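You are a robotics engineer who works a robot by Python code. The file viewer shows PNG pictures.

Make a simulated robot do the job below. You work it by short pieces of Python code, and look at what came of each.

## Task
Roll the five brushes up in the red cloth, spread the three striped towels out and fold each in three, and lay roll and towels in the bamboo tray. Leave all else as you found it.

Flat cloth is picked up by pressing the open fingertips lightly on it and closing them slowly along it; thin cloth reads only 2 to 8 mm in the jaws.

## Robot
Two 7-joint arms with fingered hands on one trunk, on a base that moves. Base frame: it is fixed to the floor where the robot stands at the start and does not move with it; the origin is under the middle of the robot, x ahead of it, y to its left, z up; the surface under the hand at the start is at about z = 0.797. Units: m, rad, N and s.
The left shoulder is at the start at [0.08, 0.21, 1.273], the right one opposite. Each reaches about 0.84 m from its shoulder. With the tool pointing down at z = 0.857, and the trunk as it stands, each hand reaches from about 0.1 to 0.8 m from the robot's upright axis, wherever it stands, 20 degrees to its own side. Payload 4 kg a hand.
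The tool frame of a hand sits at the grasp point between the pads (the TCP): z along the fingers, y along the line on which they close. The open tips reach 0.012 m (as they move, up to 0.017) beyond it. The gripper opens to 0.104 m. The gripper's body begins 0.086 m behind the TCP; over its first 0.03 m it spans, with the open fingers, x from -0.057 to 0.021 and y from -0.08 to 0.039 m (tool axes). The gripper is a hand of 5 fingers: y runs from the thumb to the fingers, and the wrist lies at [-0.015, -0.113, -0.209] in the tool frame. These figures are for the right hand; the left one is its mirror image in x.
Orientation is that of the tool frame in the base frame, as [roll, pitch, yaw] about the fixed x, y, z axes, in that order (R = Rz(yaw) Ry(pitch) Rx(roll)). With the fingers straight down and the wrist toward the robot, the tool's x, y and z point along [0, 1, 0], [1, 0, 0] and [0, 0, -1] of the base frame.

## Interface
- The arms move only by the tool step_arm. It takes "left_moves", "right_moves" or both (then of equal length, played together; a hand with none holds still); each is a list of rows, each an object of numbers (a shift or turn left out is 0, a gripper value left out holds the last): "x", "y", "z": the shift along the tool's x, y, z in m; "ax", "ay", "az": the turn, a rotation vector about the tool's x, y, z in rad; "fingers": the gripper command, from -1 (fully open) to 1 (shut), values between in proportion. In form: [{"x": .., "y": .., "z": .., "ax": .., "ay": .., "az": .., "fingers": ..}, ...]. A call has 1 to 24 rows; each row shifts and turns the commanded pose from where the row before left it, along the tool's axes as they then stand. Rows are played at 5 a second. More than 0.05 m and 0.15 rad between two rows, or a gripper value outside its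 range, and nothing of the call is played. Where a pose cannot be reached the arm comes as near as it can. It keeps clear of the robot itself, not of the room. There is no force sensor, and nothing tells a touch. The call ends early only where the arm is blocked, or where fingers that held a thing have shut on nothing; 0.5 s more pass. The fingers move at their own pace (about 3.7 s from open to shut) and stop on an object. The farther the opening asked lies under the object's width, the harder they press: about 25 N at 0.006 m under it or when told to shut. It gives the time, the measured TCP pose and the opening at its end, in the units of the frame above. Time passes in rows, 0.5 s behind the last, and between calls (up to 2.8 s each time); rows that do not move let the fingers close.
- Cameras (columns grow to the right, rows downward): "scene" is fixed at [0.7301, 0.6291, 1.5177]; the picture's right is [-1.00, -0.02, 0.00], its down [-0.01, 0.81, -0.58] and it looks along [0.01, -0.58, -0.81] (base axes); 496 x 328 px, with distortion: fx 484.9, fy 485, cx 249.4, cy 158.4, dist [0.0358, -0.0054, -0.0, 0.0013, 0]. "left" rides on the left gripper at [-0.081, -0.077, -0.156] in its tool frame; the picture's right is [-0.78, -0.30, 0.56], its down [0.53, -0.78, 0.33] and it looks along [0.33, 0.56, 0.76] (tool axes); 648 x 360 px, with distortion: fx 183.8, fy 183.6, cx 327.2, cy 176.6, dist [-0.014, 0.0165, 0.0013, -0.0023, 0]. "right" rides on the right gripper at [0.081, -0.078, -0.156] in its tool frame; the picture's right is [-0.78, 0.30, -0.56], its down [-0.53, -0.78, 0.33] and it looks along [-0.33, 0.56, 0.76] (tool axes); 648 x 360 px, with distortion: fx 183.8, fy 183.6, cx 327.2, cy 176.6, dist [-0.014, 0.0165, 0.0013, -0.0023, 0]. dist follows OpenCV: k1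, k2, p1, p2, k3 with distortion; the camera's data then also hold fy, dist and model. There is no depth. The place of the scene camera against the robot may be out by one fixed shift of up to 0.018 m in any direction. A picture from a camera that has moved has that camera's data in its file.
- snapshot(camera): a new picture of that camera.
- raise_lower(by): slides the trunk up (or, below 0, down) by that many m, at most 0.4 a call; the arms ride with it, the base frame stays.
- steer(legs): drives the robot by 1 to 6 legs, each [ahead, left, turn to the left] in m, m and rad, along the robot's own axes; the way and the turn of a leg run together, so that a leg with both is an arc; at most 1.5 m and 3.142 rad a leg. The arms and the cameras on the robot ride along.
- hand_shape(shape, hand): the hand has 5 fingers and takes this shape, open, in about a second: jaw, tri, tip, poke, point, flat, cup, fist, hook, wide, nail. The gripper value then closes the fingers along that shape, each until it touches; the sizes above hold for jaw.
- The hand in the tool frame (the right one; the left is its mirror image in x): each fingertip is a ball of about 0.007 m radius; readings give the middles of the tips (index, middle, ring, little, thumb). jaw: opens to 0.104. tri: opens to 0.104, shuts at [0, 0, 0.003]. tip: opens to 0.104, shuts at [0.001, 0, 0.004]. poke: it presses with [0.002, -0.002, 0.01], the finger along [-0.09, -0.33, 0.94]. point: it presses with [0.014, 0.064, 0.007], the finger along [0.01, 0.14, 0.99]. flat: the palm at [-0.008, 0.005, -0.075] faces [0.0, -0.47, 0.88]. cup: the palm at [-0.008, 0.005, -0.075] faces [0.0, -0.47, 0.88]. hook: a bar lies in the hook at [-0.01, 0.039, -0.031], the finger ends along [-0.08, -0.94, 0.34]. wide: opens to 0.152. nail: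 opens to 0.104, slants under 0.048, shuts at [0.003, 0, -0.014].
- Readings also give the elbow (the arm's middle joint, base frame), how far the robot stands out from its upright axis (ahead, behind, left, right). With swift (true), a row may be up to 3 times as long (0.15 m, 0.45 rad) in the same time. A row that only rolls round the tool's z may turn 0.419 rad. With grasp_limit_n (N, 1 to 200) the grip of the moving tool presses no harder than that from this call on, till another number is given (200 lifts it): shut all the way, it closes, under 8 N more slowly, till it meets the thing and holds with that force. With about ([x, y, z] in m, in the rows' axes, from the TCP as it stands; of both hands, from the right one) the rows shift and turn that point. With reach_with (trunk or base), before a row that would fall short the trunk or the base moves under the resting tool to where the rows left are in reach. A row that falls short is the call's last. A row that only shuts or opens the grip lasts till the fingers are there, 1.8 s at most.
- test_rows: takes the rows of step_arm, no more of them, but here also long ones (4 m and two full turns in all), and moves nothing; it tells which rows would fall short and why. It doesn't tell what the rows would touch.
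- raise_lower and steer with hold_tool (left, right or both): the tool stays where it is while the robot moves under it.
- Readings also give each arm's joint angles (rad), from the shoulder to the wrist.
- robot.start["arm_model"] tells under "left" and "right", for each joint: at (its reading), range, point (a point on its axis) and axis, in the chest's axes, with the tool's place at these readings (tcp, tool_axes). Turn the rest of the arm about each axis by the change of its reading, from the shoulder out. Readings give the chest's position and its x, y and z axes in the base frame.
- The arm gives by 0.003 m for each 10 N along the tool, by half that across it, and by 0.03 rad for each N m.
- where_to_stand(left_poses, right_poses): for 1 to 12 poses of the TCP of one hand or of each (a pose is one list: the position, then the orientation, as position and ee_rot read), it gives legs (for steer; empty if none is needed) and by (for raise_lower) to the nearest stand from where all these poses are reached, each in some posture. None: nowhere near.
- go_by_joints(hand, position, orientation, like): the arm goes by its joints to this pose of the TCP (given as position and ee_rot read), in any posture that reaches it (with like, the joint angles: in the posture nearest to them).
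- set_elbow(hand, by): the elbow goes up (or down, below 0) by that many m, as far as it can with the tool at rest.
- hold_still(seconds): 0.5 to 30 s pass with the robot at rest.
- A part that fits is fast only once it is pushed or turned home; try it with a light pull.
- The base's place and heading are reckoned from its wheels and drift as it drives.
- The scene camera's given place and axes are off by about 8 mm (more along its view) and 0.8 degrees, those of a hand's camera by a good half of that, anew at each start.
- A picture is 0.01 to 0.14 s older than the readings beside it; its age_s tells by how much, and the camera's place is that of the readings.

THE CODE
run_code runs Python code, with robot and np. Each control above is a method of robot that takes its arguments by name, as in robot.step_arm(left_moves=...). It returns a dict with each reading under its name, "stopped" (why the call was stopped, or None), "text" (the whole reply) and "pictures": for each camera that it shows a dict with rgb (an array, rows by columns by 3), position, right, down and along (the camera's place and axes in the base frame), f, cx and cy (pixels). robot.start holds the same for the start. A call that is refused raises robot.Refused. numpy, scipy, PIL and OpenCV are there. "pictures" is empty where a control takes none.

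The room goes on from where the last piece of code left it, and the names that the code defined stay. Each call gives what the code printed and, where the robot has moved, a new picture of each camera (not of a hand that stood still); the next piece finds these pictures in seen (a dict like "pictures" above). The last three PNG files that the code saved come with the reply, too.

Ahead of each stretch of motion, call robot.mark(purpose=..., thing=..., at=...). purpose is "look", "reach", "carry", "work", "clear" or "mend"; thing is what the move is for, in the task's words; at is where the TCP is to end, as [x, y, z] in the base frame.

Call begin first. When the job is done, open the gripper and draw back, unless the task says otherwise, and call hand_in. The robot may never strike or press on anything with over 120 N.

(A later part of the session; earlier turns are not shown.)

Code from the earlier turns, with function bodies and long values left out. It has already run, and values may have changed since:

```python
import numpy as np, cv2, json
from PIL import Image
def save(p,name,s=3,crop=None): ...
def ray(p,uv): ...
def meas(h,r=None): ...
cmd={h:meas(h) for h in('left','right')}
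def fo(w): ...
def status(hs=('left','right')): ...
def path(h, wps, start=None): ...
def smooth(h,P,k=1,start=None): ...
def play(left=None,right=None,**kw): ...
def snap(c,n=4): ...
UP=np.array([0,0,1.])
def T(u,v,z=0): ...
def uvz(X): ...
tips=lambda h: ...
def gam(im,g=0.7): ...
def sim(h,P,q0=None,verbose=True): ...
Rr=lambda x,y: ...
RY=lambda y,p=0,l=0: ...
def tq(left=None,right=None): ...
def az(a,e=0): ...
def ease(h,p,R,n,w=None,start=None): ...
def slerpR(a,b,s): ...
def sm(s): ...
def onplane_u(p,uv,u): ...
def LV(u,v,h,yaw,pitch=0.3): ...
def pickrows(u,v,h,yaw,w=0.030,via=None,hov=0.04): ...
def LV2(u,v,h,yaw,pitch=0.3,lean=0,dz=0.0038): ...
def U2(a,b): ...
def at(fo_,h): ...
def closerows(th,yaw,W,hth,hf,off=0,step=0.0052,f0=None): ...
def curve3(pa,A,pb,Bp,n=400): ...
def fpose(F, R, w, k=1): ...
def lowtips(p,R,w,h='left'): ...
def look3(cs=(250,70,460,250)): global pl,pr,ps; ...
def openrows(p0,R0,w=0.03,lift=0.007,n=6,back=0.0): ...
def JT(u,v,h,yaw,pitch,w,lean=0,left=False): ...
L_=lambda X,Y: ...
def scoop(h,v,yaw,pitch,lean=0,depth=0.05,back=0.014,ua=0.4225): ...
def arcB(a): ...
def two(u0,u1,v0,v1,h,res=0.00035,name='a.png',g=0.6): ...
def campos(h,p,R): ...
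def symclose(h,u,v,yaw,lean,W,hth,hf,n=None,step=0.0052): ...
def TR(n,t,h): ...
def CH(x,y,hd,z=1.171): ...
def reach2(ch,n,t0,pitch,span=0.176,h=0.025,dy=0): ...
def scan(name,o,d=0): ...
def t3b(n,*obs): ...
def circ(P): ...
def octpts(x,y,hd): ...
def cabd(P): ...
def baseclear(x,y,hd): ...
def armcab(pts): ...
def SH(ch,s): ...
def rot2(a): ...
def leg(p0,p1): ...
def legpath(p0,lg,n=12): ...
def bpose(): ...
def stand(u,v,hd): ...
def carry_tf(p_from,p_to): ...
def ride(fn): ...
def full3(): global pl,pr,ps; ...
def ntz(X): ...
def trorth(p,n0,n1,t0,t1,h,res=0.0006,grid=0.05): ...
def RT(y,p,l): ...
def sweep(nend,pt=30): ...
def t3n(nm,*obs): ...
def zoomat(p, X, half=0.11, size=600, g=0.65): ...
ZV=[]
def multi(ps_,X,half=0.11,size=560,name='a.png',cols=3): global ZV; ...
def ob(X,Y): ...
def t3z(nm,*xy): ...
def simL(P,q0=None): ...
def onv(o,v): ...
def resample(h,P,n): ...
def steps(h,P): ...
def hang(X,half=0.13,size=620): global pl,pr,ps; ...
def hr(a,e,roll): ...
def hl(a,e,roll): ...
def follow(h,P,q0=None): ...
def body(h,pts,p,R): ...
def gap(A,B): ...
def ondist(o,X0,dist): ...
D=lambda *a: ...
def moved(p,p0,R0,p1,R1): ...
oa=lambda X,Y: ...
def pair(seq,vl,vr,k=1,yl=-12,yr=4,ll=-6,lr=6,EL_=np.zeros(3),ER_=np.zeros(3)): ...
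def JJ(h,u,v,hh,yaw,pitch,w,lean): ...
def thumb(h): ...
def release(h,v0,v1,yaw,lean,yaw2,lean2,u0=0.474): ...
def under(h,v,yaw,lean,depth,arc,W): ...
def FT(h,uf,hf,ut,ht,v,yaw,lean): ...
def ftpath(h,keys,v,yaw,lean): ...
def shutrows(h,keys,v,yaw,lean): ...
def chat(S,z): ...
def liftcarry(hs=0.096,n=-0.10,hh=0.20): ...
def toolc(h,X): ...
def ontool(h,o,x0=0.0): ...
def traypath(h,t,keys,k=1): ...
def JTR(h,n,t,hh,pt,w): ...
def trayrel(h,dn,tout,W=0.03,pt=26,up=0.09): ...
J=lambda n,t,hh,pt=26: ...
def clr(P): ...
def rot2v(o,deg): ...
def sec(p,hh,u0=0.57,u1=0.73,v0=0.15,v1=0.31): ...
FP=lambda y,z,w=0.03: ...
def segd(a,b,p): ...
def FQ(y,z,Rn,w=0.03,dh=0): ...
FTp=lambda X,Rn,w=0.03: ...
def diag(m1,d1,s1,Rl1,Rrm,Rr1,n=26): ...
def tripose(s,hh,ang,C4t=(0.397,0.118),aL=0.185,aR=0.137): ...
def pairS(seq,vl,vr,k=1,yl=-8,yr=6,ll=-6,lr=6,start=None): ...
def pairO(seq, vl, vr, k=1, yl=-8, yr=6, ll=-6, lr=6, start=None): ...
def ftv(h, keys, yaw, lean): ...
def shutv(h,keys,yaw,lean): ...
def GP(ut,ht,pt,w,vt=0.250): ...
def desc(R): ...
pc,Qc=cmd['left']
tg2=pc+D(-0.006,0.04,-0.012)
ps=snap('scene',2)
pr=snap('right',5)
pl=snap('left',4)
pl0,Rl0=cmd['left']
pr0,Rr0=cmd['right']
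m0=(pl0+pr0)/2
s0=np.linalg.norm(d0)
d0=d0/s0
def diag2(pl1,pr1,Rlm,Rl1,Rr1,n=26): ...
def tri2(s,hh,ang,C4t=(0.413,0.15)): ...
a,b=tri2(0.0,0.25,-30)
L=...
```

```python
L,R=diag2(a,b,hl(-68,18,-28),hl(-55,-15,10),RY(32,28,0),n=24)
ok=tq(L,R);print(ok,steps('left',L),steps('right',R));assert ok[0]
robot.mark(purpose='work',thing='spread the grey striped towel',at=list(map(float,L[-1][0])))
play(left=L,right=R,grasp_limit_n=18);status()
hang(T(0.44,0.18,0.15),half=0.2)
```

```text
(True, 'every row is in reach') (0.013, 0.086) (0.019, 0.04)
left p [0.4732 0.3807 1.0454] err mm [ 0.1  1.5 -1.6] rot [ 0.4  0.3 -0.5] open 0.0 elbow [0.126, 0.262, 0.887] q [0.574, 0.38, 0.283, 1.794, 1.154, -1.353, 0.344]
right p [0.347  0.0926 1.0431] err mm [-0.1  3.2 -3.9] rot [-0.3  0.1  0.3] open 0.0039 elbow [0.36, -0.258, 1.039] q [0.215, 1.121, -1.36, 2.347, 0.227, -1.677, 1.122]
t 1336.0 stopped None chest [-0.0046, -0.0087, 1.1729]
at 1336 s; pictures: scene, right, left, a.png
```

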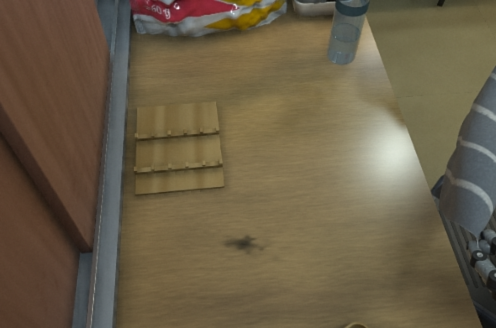

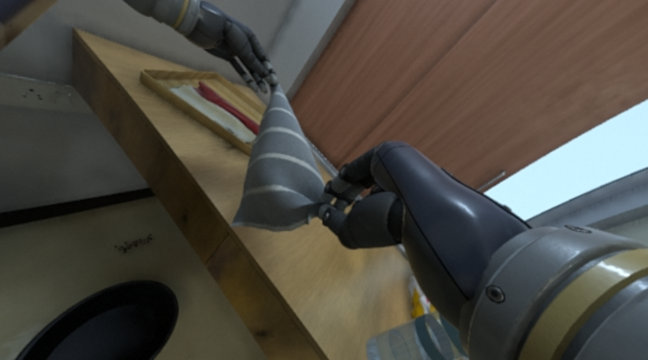

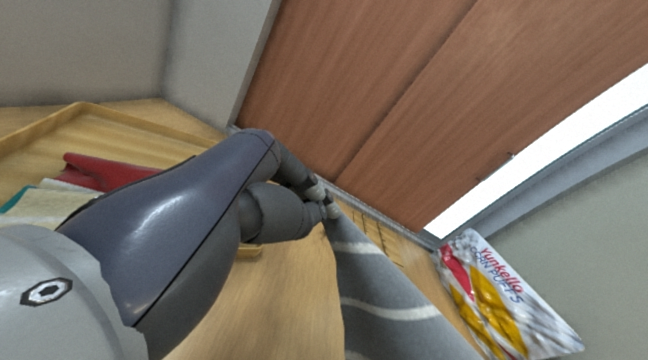

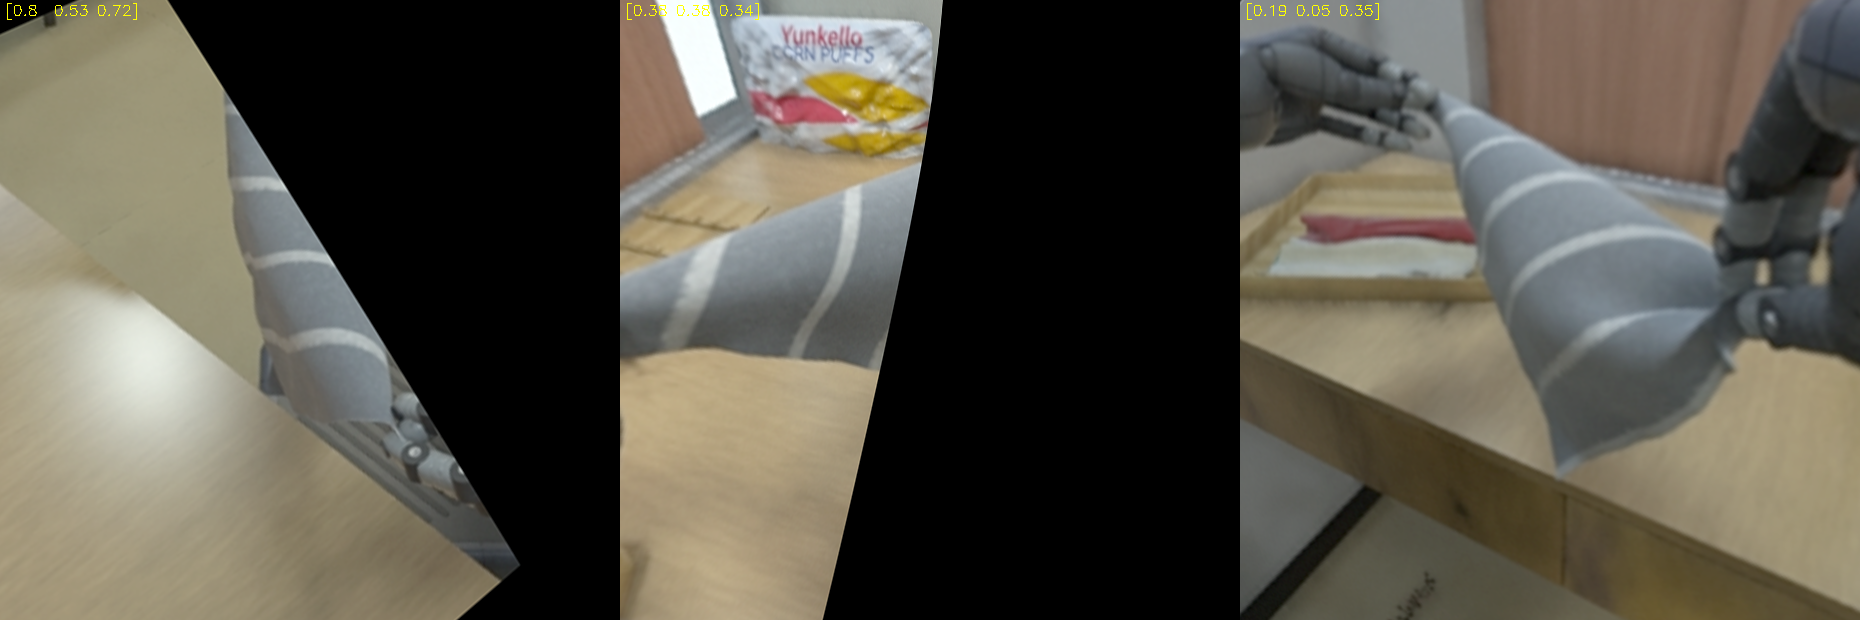

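```python
p_,uv_=ob(1561,472);c_,v_=ray(p_,uv_);v_=v_[0]/np.linalg.norm(v_[0]);PRc=meas('right')[0]
for t_ in np.arange(0.30,0.42,0.02):
    X=c_+v_*t_;print(uvz(X).round(3),round(float(np.linalg.norm(X-PRc)),3),round(float(np.linalg.norm(X-meas('left')[0])),3))
def trikeys(keys,C4t=(0.413,0.15),k=1,start=None):
    st=start or (None,None);WL=[];WR=[]
    for s,hh,ang,Rl,Rr,n in keys:
        a,b=tri2(s,hh,ang,C4t);WL.append((a,Rl,None,n));WR.append((b,Rr,None,n))
    return smooth('left',path('left',WL,start=st[0]),k,start=st[0]),smooth('right',path('right',WR,start=st[1]),k,start=st[1])
K1=[(0.0,0.195,-32,hl(-55,-20,10),RY(30,28,0),4),(0.04,0.14,-36,hl(-55,-27,10),RY(27,30,0),4),(0.085,0.095,-40,hl(-55,-33,10),RY(24,31,0),4),(0.115,0.062,-43,hl(-55,-38,10),RY(21,32,0),3)]
L,R=trikeys(K1);print(tq(L,R),steps('left',L),steps('right',R),uvz(L[-1][0]),uvz(R[-1][0]));simL(L);sim('right',R)
```

```text
[0.359 0.129 0.109] 0.157 0.285
[0.37  0.135 0.094] 0.174 0.284
[0.381 0.14  0.078] 0.191 0.284
[0.392 0.146 0.062] 0.209 0.286
[0.403 0.151 0.046] 0.228 0.288
[0.414 0.156 0.031] 0.246 0.293
(True, 'every row is in reach') (0.019, 0.031) (0.016, 0.018) [0.6335 0.2178 0.062 ] [ 0.418  -0.0133  0.062 ]
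L err 0.0000 cab 0.148 margin 0.68 elbow [0.16 0.22 0.09] [ 0.25  0.37  0.06  1.39  0.7  -0.81  0.22]
err 0.0000 bottle 0.117 margin 0.22 elbow_h 0.21 q [ 0.74  0.94 -2.18  2.04 -0.5  -1.17  1.58]
at 1336 s; pictures: scene
```

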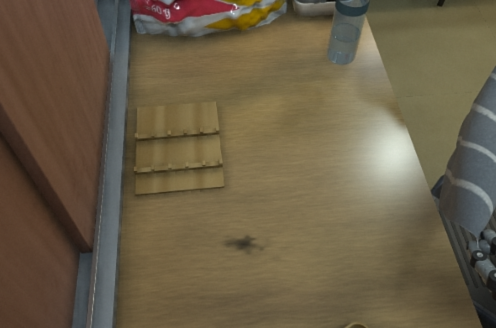

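```python
K1=[(0.006,0.20,-32,hl(-55,-20,10),RY(30,28,0),3),(0.05,0.148,-36,hl(-55,-27,10),RY(27,30,0),4),(0.098,0.10,-40,hl(-55,-33,10),RY(24,31,0),4),(0.145,0.052,-43,hl(-55,-38,10),RY(21,32,0),4)]
L,R=trikeys(K1);ok=tq(L,R);print(ok,steps('left',L),steps('right',R),uvz(L[-1][0]),uvz(R[-1][0]));simL(L);sim('right',R);assert ok[0]
robot.mark(purpose='work',thing='spread the grey striped towel',at=list(map(float,L[-1][0])))
play(left=L,right=R,grasp_limit_n=18);status()
look3((250,70,470,270))
```

```text
(True, 'every row is in reach') (0.02, 0.031) (0.017, 0.016) [0.6554 0.1974 0.052 ] [ 0.4399 -0.0337  0.052 ]
L err 0.0000 cab 0.150 margin 0.69 elbow [0.17 0.22 0.09] [ 0.2   0.41  0.04  1.3   0.67 -0.73  0.25]
err 0.0000 bottle 0.120 margin 0.22 elbow_h 0.21 q [ 0.85  0.95 -2.18  2.   -0.51 -1.03  1.57]
left p [0.6272 0.2709 0.8467] err mm [-1.7  0.6 -2.3] rot [ 0.4  0.1 -0. ] open 0.0 elbow [0.1449, 0.237, 0.889] q [0.199, 0.403, 0.047, 1.309, 0.677, -0.745, 0.246]
right p [0.4414 0.0208 0.8446] err mm [ 0.5  4.5 -4.4] rot [-0.3  0.1  0.3] open 0.0039 elbow [0.265, -0.387, 0.999] q [0.85, 0.915, -2.185, 1.983, -0.539, -1.03, 1.567]
t 1340.4 stopped None chest [-0.0042, -0.0094, 1.1728]
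at 1341 s; pictures: scene, right, left, a.png, b.png, c.png
```

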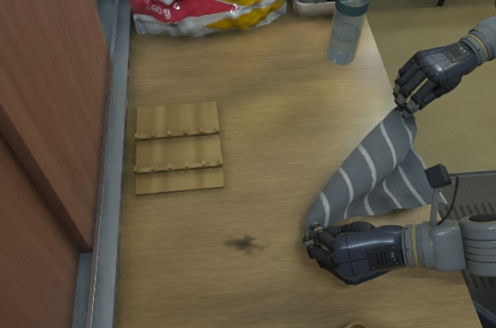

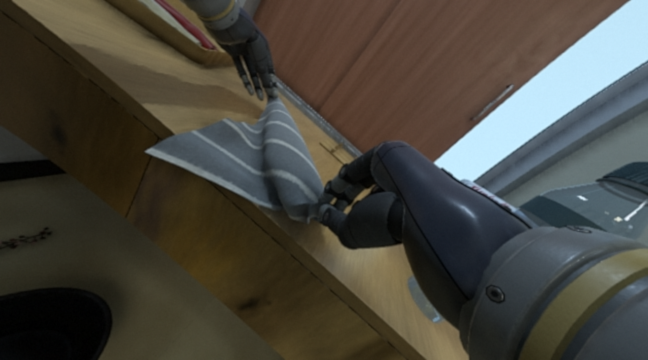

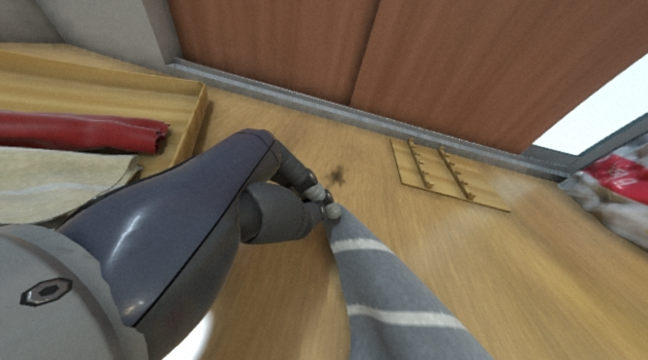

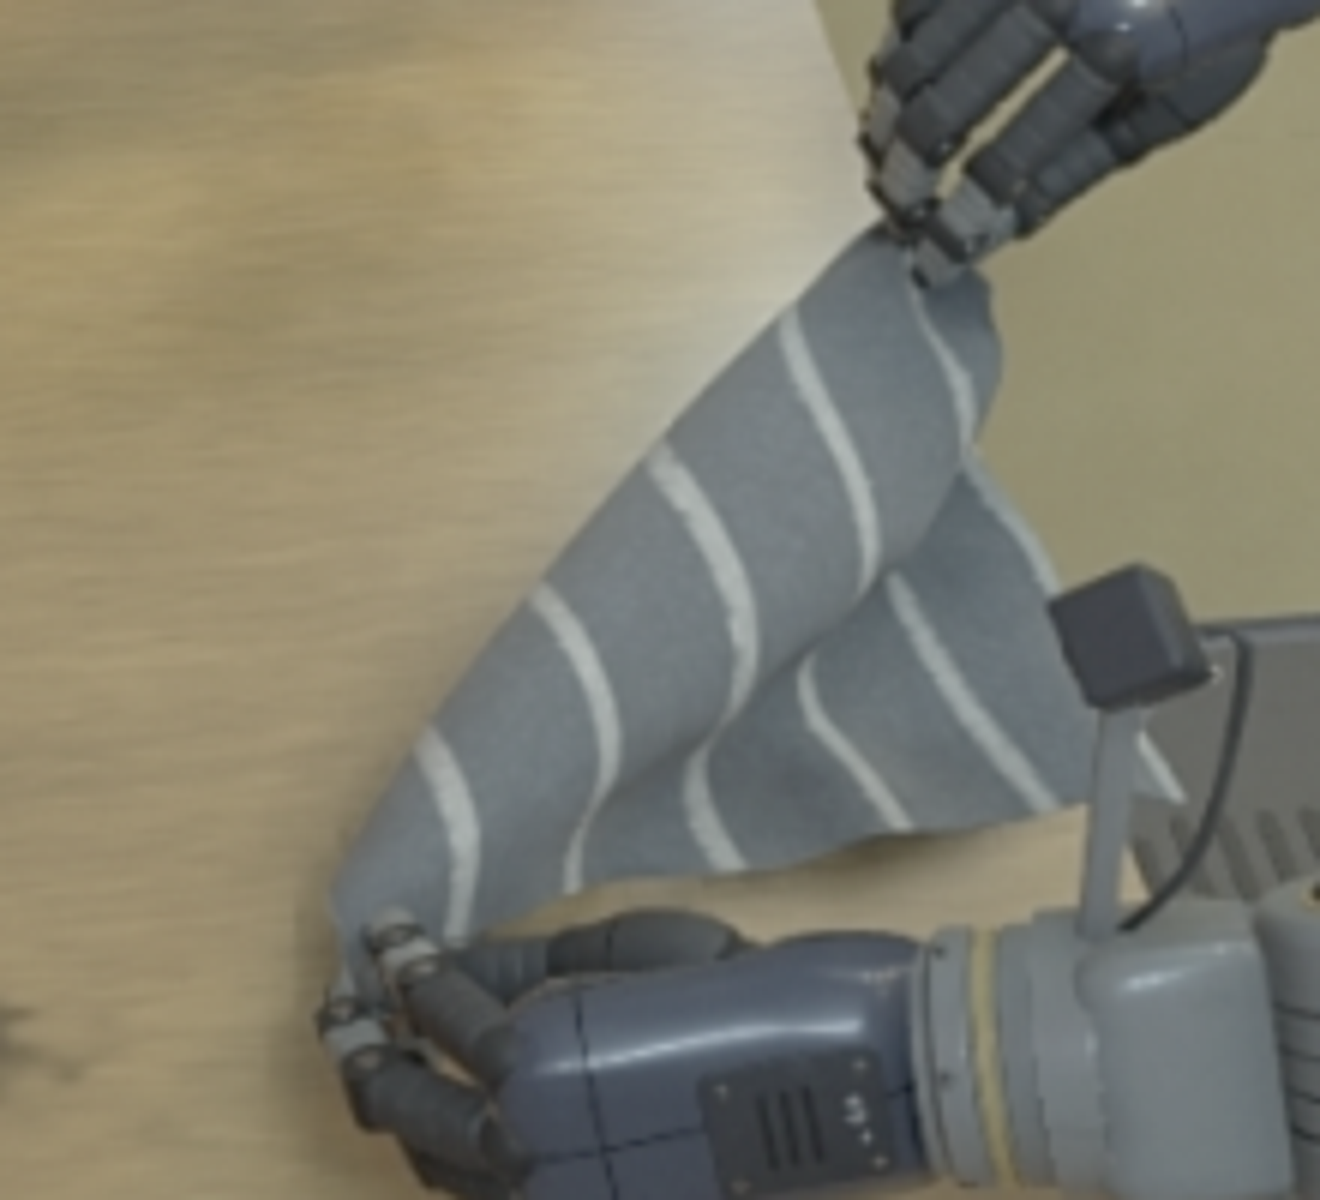

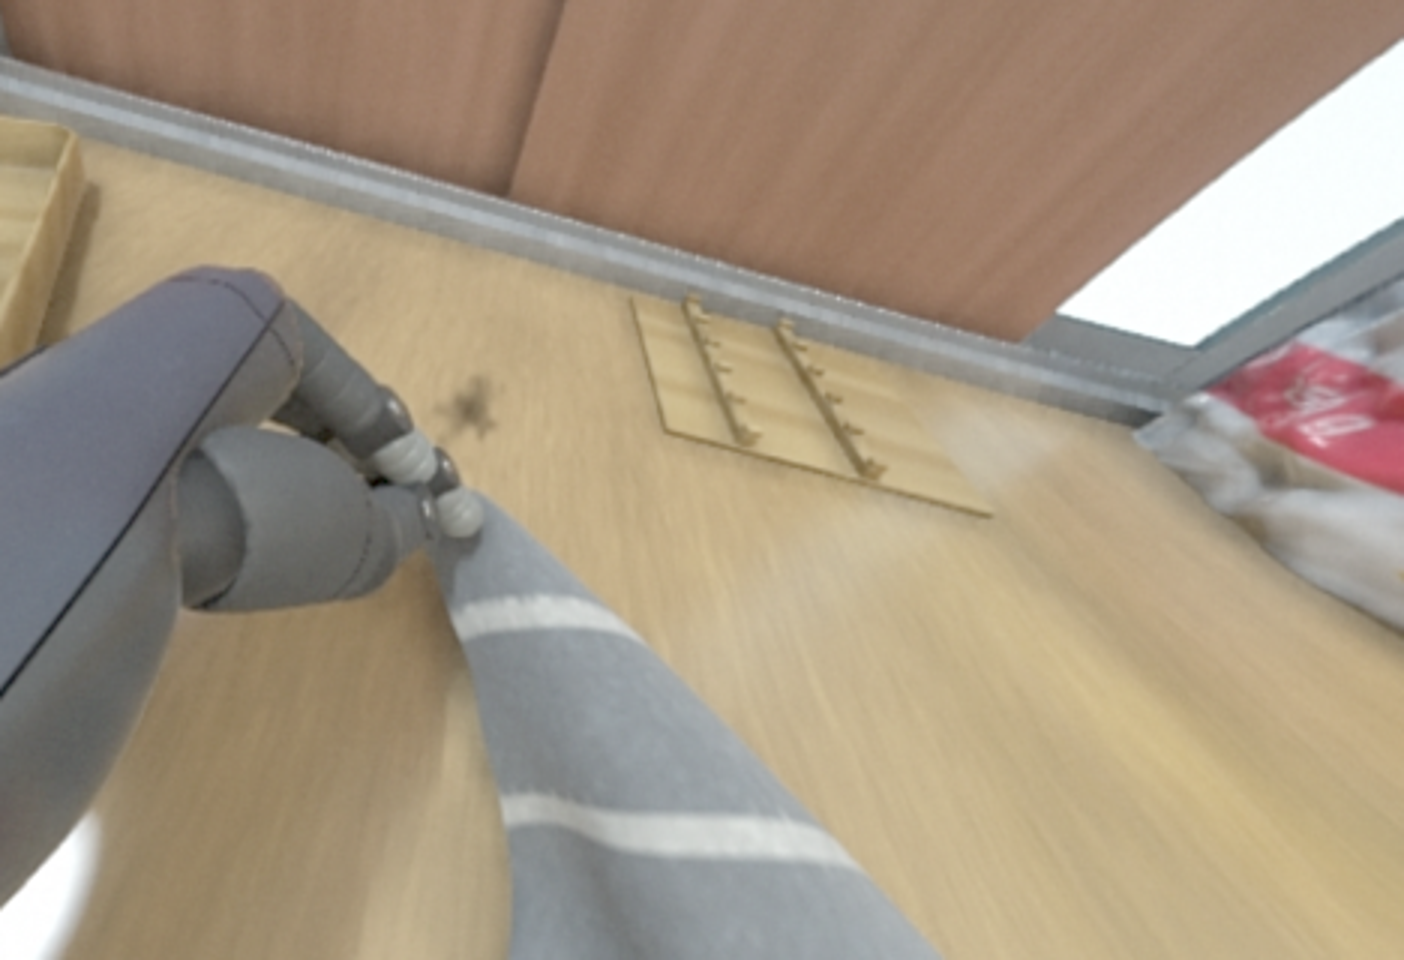

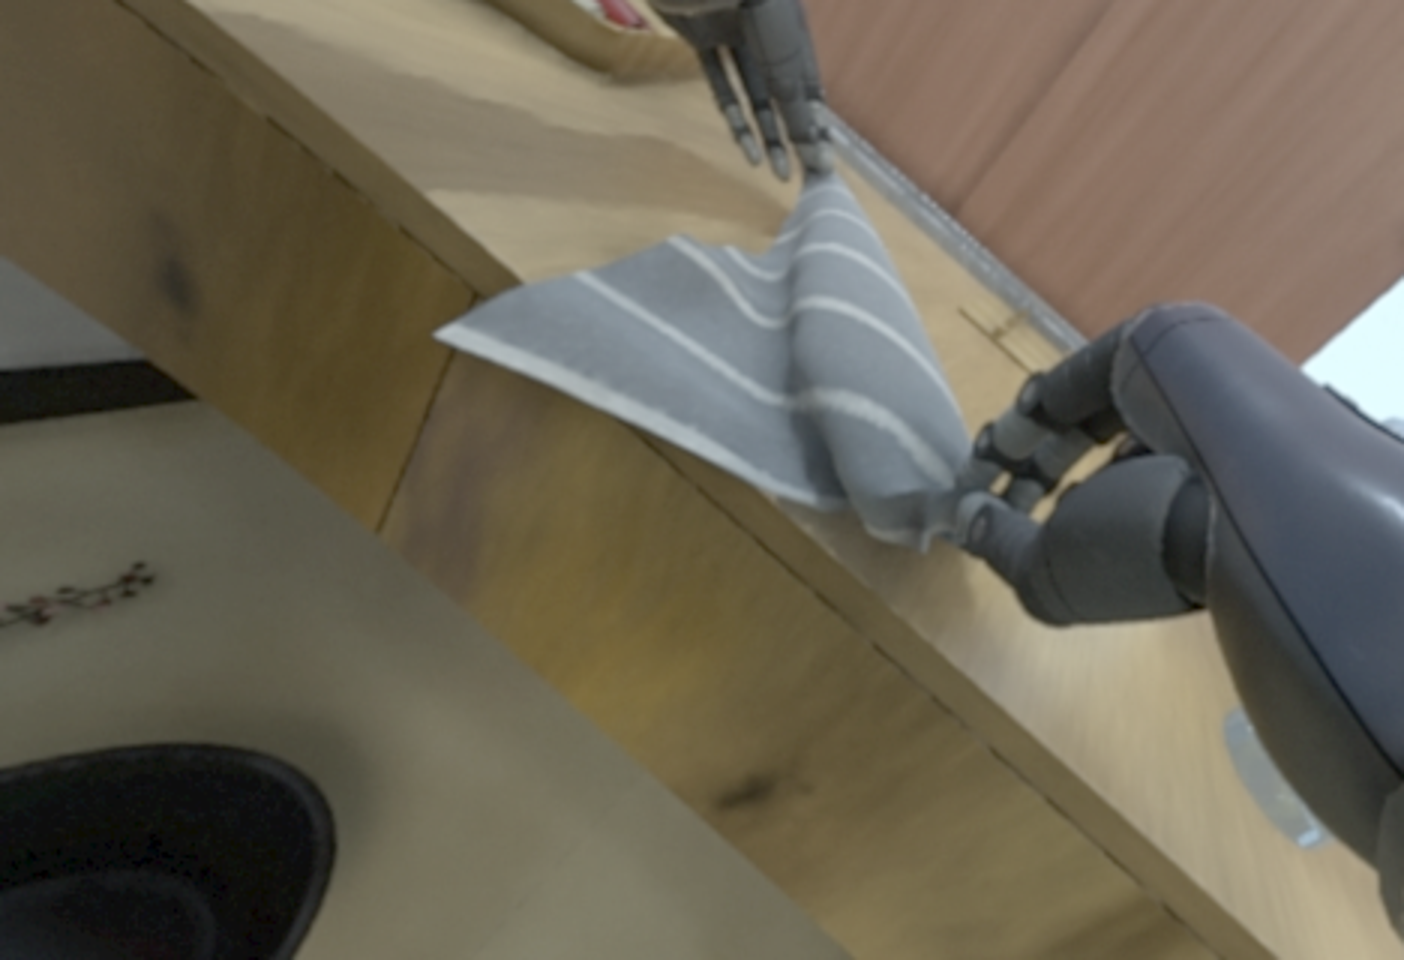

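```python
multi([ps,pr],T(0.42,0.12,0.0),half=0.07,size=800,cols=2)
```

```text
at 1341 s; pictures: a.png
```

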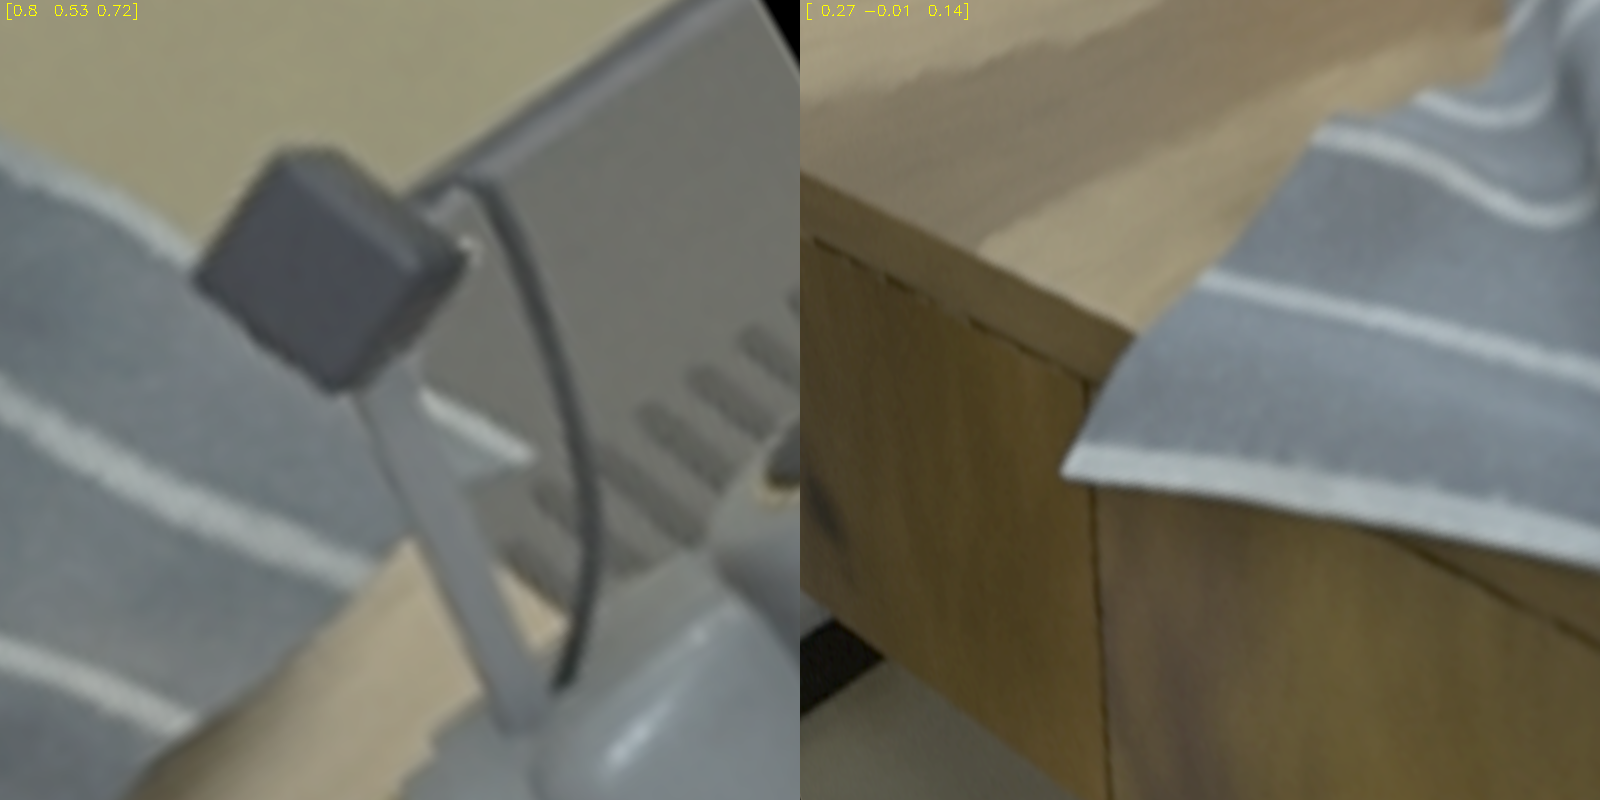

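```python
C4=t3z('C4',(533,459),(1061,473));s1_=t3z('stripe1',(362,575),(1205,278));s2_=t3z('stripe2',(192,722),(1320,133))
print(curve3(ps,[ob(*a)[1] for a in[(425,392),(190,255),(100,195),(10,150)]],pr,[ob(*a)[1] for a in[(1061,473),(1200,497),(1400,532),(1595,568)]]))
pc,Qc=cmd['left']
Lr=path('left',[(pc+D(0.006,-0.004,-0.012),Qc,None,2)])
p1=Lr[-1][0]
Lr+=[(p1,Qc,fo(0.014)),(p1,Qc,fo(0.018)),(p1+D(0.002,0.003,0.002),Qc,fo(0.024)),(p1+D(0.006,0.012,0.008),Qc,fo(0.03))]
Lr+=smooth('left',path('left',[(p1+D(0.008,0.035,0.03),Qc,0.036,2),(p1+D(-0.02,0.05,0.07),Qc,0.04,2)],start=Lr[-1]),1,start=Lr[-1])
print(tq(Lr),steps('left',Lr),uvz(Lr[-1][0]))
```

```text
C4 [ 0.403  0.138 -0.015] [0.7 0.7]
stripe1 [0.451 0.145 0.002] [0.6 0.6]
stripe2 [0.498 0.154 0.014] [0.4 0.4]
[[ 0.409  0.115 -0.012  0.   ]
 [ 0.423  0.067 -0.005  0.   ]
 [ 0.427  0.048 -0.001  0.   ]
 [ 0.431  0.04   0.002  0.018]]
(True, 'every row is in reach') (0.026, 0.0) [0.6414 0.2434 0.11  ]
at 1341 s; pictures: scene
```

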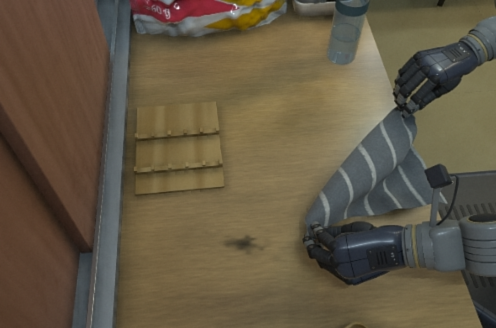

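```python
Lr=path('left',[(pc+D(0.0,-0.006,-0.010),Qc,None,2)]);p1=Lr[-1][0];dg=az(50)
Lr+=[(p1,Qc,fo(0.014)),(p1,Qc,fo(0.018)),(p1+dg*0.004,Qc,fo(0.024)),(p1+dg*0.012+UP*0.002,Qc,fo(0.03))]
Lr+=smooth('left',path('left',[(p1+dg*0.04+UP*0.012,Qc,0.036,2),(p1+dg*0.045+D(-0.015,0.012,0.05),slerpR(Qc,RY(0,40,-6),0.1),0.04,3)],start=Lr[-1]),1,start=Lr[-1])
ok=tq(Lr);print(ok,steps('left',Lr),uvz(Lr[-1][0]));simL(Lr);assert ok[0]
robot.mark(purpose='clear',thing='grey striped towel, far corner',at=list(map(float,Lr[-1][0])))
play(left=Lr,grasp_limit_n=18);status()
look3((250,70,470,290))
```

```text
(True, 'every row is in reach') (0.015, 0.03) [0.6694 0.2379 0.092 ]
L err 0.0000 cab 0.213 margin 1.15 elbow [0.2  0.23 0.1 ] [ 0.27  0.51  0.05  1.3   0.67 -0.84  0.18]
left p [0.6365 0.3135 0.8868] err mm [-1.6  1.4 -2.2] rot [ 0.4  0.4 -0.4] open 0.0378 elbow [0.167, 0.258, 0.9] q [0.298, 0.504, 0.01, 1.312, 0.66, -0.841, 0.202]
right p [0.4412 0.0208 0.8446] err mm [ 0.3  4.5 -4.4] rot [-0.3  0.1  0.3] open 0.0039 elbow [0.265, -0.387, 0.999] q [0.85, 0.915, -2.185, 1.983, -0.539, -1.031, 1.567]
t 1343.8 stopped None chest [-0.0043, -0.0093, 1.1726]
at 1344 s; pictures: scene, left, a.png, b.png, c.png
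```

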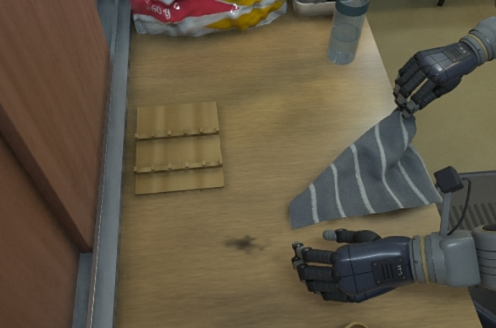

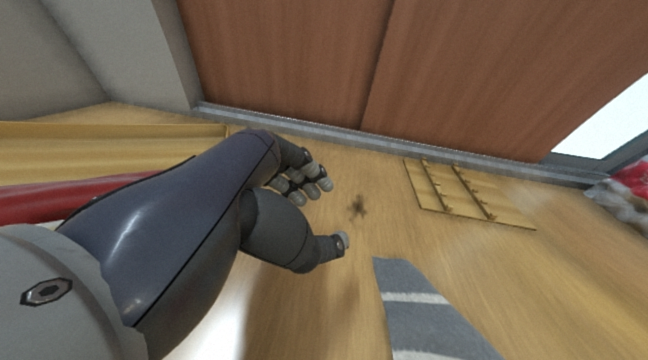

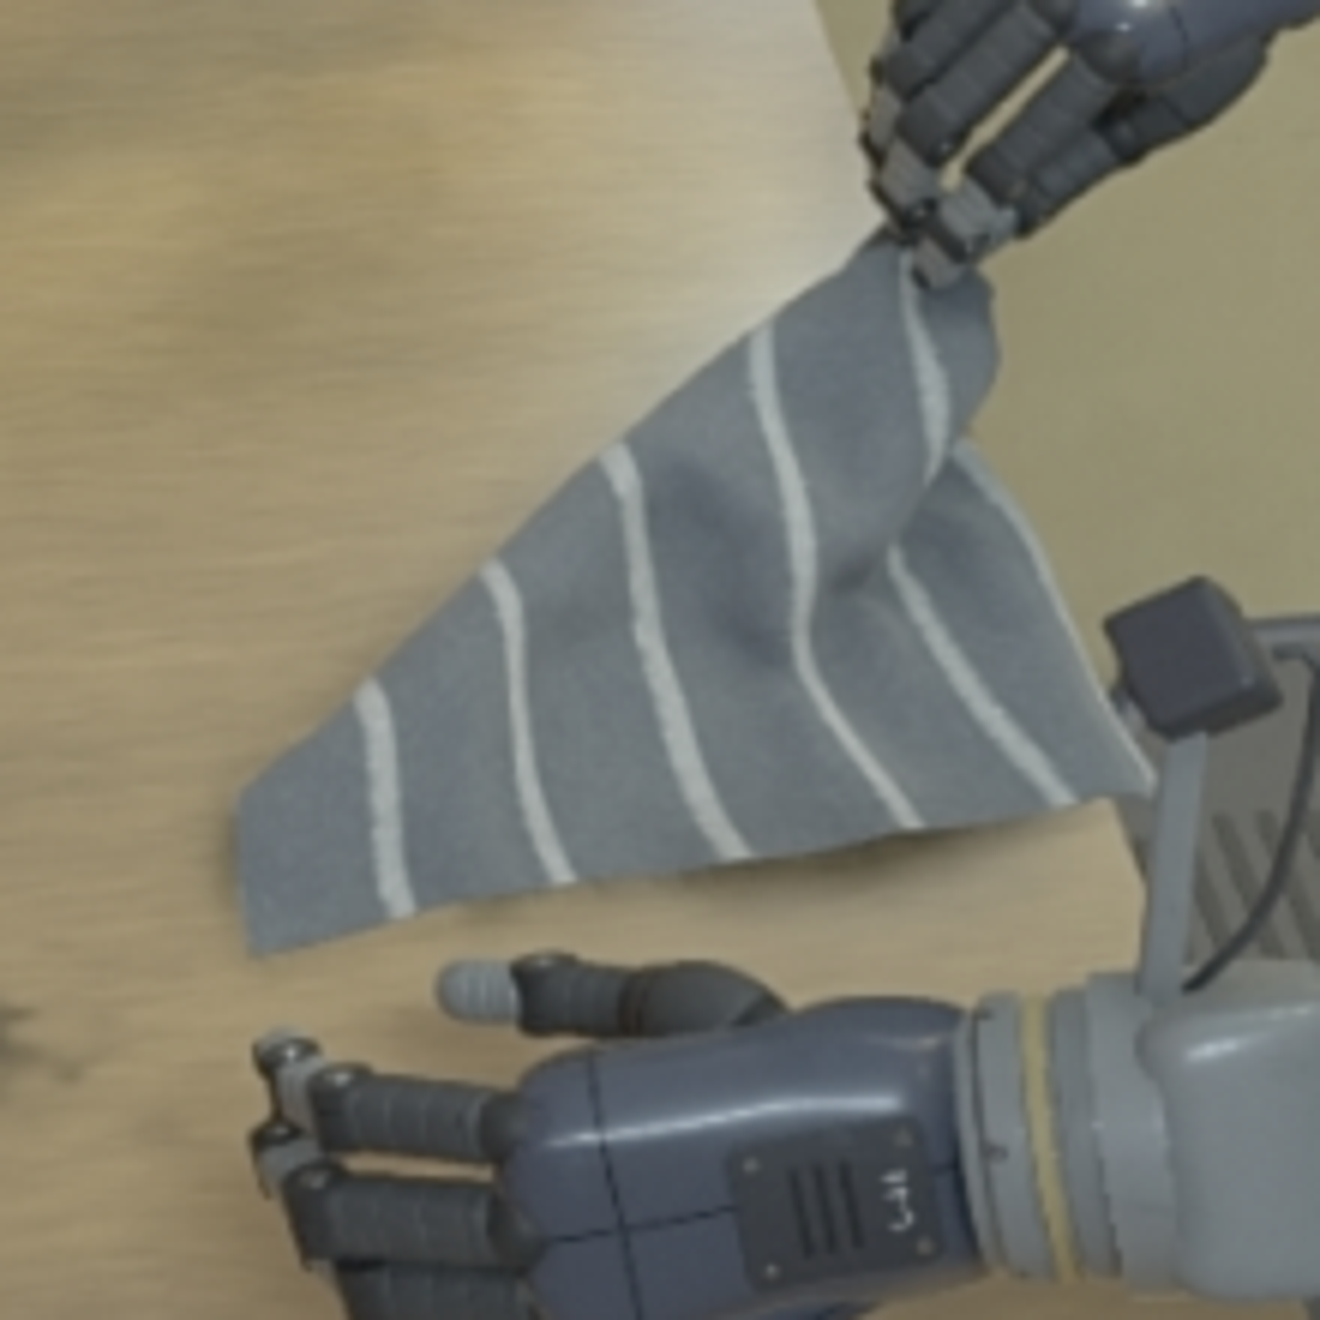

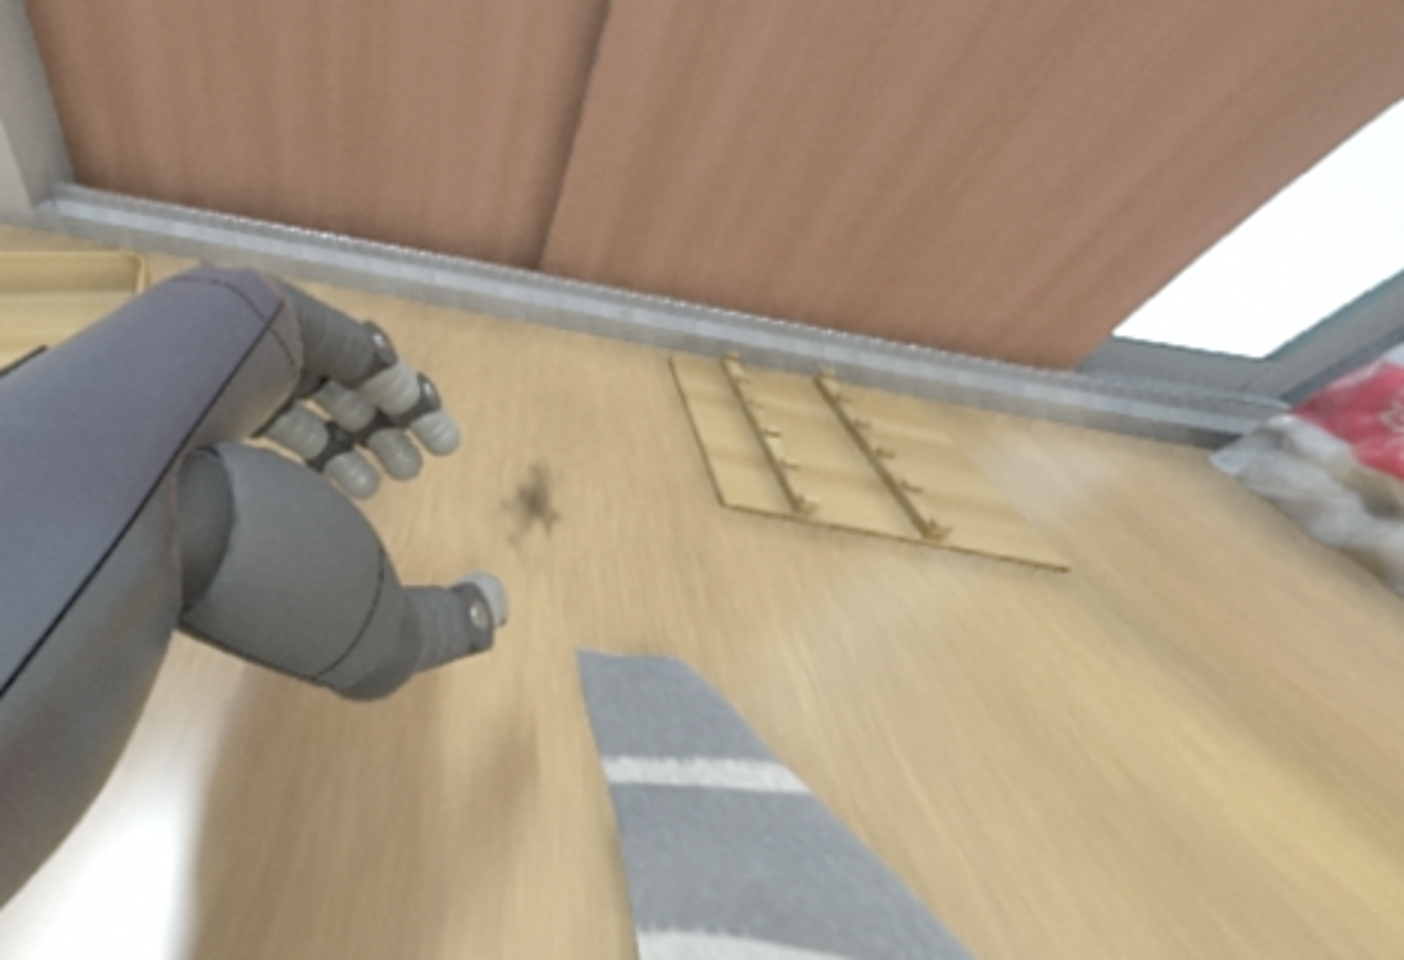

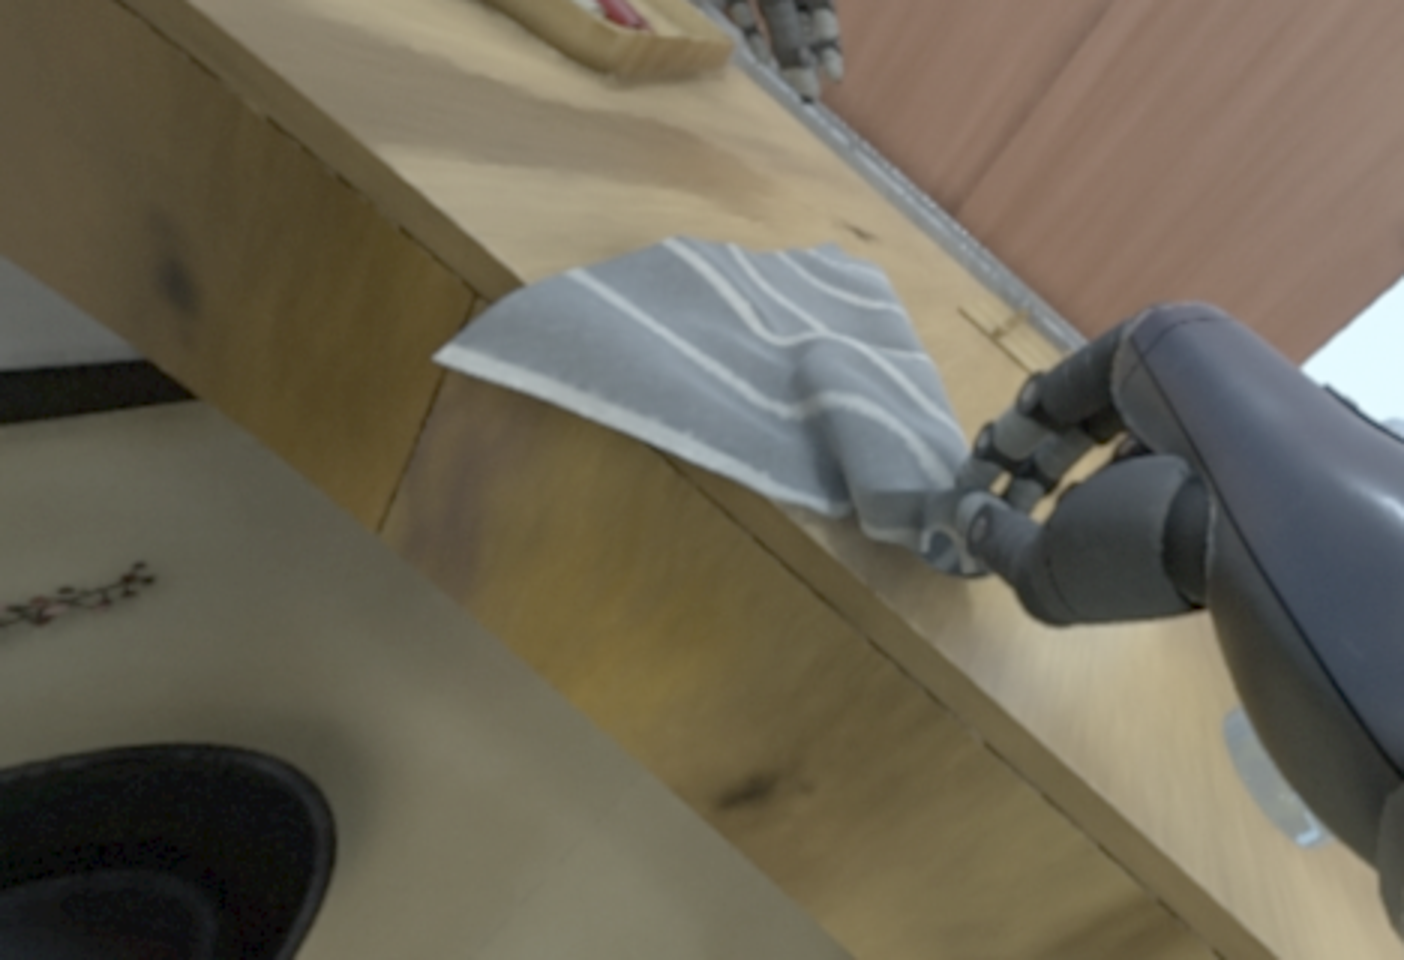

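```python
pS,QS=JJ('left',0.377,0.120,-0.022,2,50,0.042,-6)
pc,Qc=cmd['left']
L=path('left',[(T(0.56,0.225,0.125),slerpR(Qc,QS,0.35),0.042,5),(T(0.44,0.17,0.10),slerpR(Qc,QS,0.72),0.042,5),(T(0.392,0.13,0.05),slerpR(Qc,QS,0.95),0.042,3),(pS,QS,0.042,3)]);L=smooth('left',L,2)
R=ease('right',T(0.444,-0.046,0.045),RY(18,32,2),12)
ok=tq(L,R);print(ok,steps('left',L),steps('right',R));simL(L);sim('right',R);assert ok[0]
robot.mark(purpose='reach',thing='grey striped towel, second hem corner',at=list(map(float,pS)))
play(left=L,right=R,grasp_limit_n=18);status();print(thumb('left'))
hang(T(0.42,0.11,0.0),half=0.06)
```

```text
(True, 'every row is in reach') (0.027, 0.069) (0.002, 0.005)
L err 0.0000 cab 0.213 margin 0.44 elbow [-0.12  0.21  0.14] [-0.05 -0.62 -0.17  1.79  0.4   0.39 -0.4 ]
err 0.0000 bottle 0.153 margin 0.36 elbow_h 0.21 q [ 0.9   0.93 -2.2   1.98 -0.54 -1.    1.6 ]
left p [0.3744 0.167  0.7987] err mm [-2.1  2.4 -0.3] rot [0.4 0.2 0.1] open 0.0405 elbow [-0.143, 0.205, 0.9421] q [-0.077, -0.632, -0.155, 1.806, 0.452, 0.384, -0.442]
right p [0.4461 0.0091 0.8373] err mm [-0.3  4.5 -4.7] rot [-0.2  0.3  0.3] open 0.0039 elbow [0.258, -0.394, 1.0] q [0.89, 0.918, -2.21, 1.965, -0.562, -1.009, 1.628]
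t 1347.9 stopped None chest [-0.0056, -0.0099, 1.1725]
[ 0.3744  0.1227 -0.022 ]
at 1348 s; pictures: scene, right, left, a.png
```

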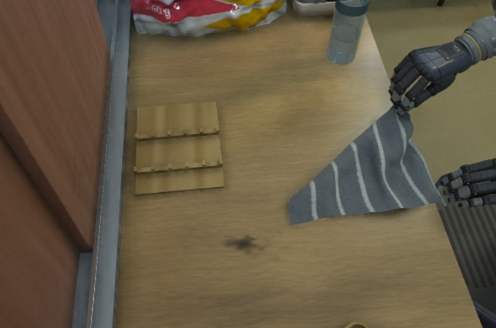

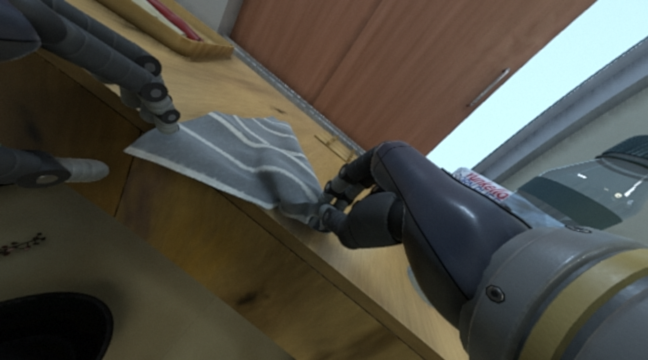

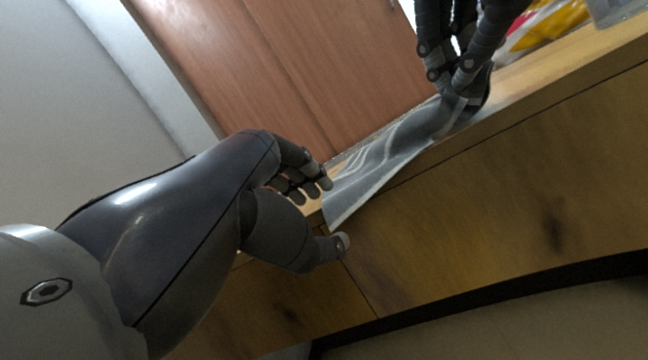

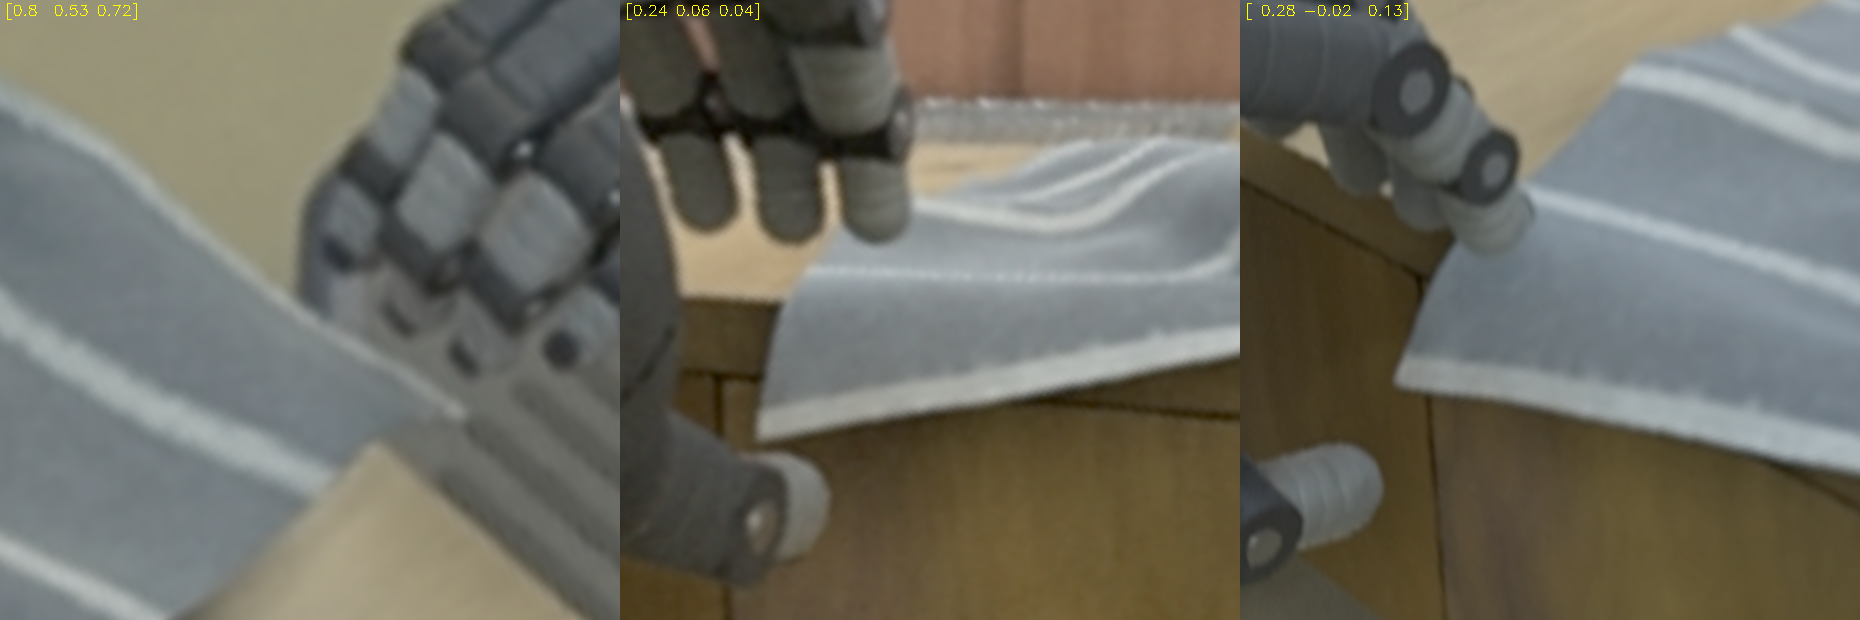

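```python
t3z('C4',(467,413),(757,440),(1396,386));t3z('stripe1',(325,485),(810,270),(1530,188));t3z('thumb tip',(805,505),(1350,487))
print(curve3(pl,[ob(*a)[1] for a in[(830,428),(900,416),(1000,398),(1100,378),(1200,360)]],pr,[ob(*a)[1] for a in[(1396,386),(1500,398),(1600,416),(1700,442),(1850,474)]]))
print(curve3(pl,[ob(*a)[1] for a in[(762,385),(775,320),(790,288)]],pr,[ob(*a)[1] for a in[(1396,386),(1412,330),(1432,275),(1455,235),(1530,185)]]))
```

```text
C4 [ 0.402  0.138 -0.023] [0.9 1.3 0.5]
stripe1 [0.448 0.144 0.002] [1.1 1.6 2.2]
thumb tip [ 0.375  0.119 -0.022] [0.7 0.7]
[[ 0.406  0.126 -0.021  0.   ]
 [ 0.411  0.114 -0.019  0.   ]
 [ 0.416  0.095 -0.015  0.   ]
 [ 0.416  0.076 -0.01   0.   ]
 [ 0.419  0.059 -0.006  0.   ]]
[[ 0.413  0.143 -0.016  0.   ]
 [ 0.422  0.143 -0.004  0.   ]
 [ 0.43   0.143  0.     0.   ]]
at 1348 s; pictures: none, as the robot has not moved
```

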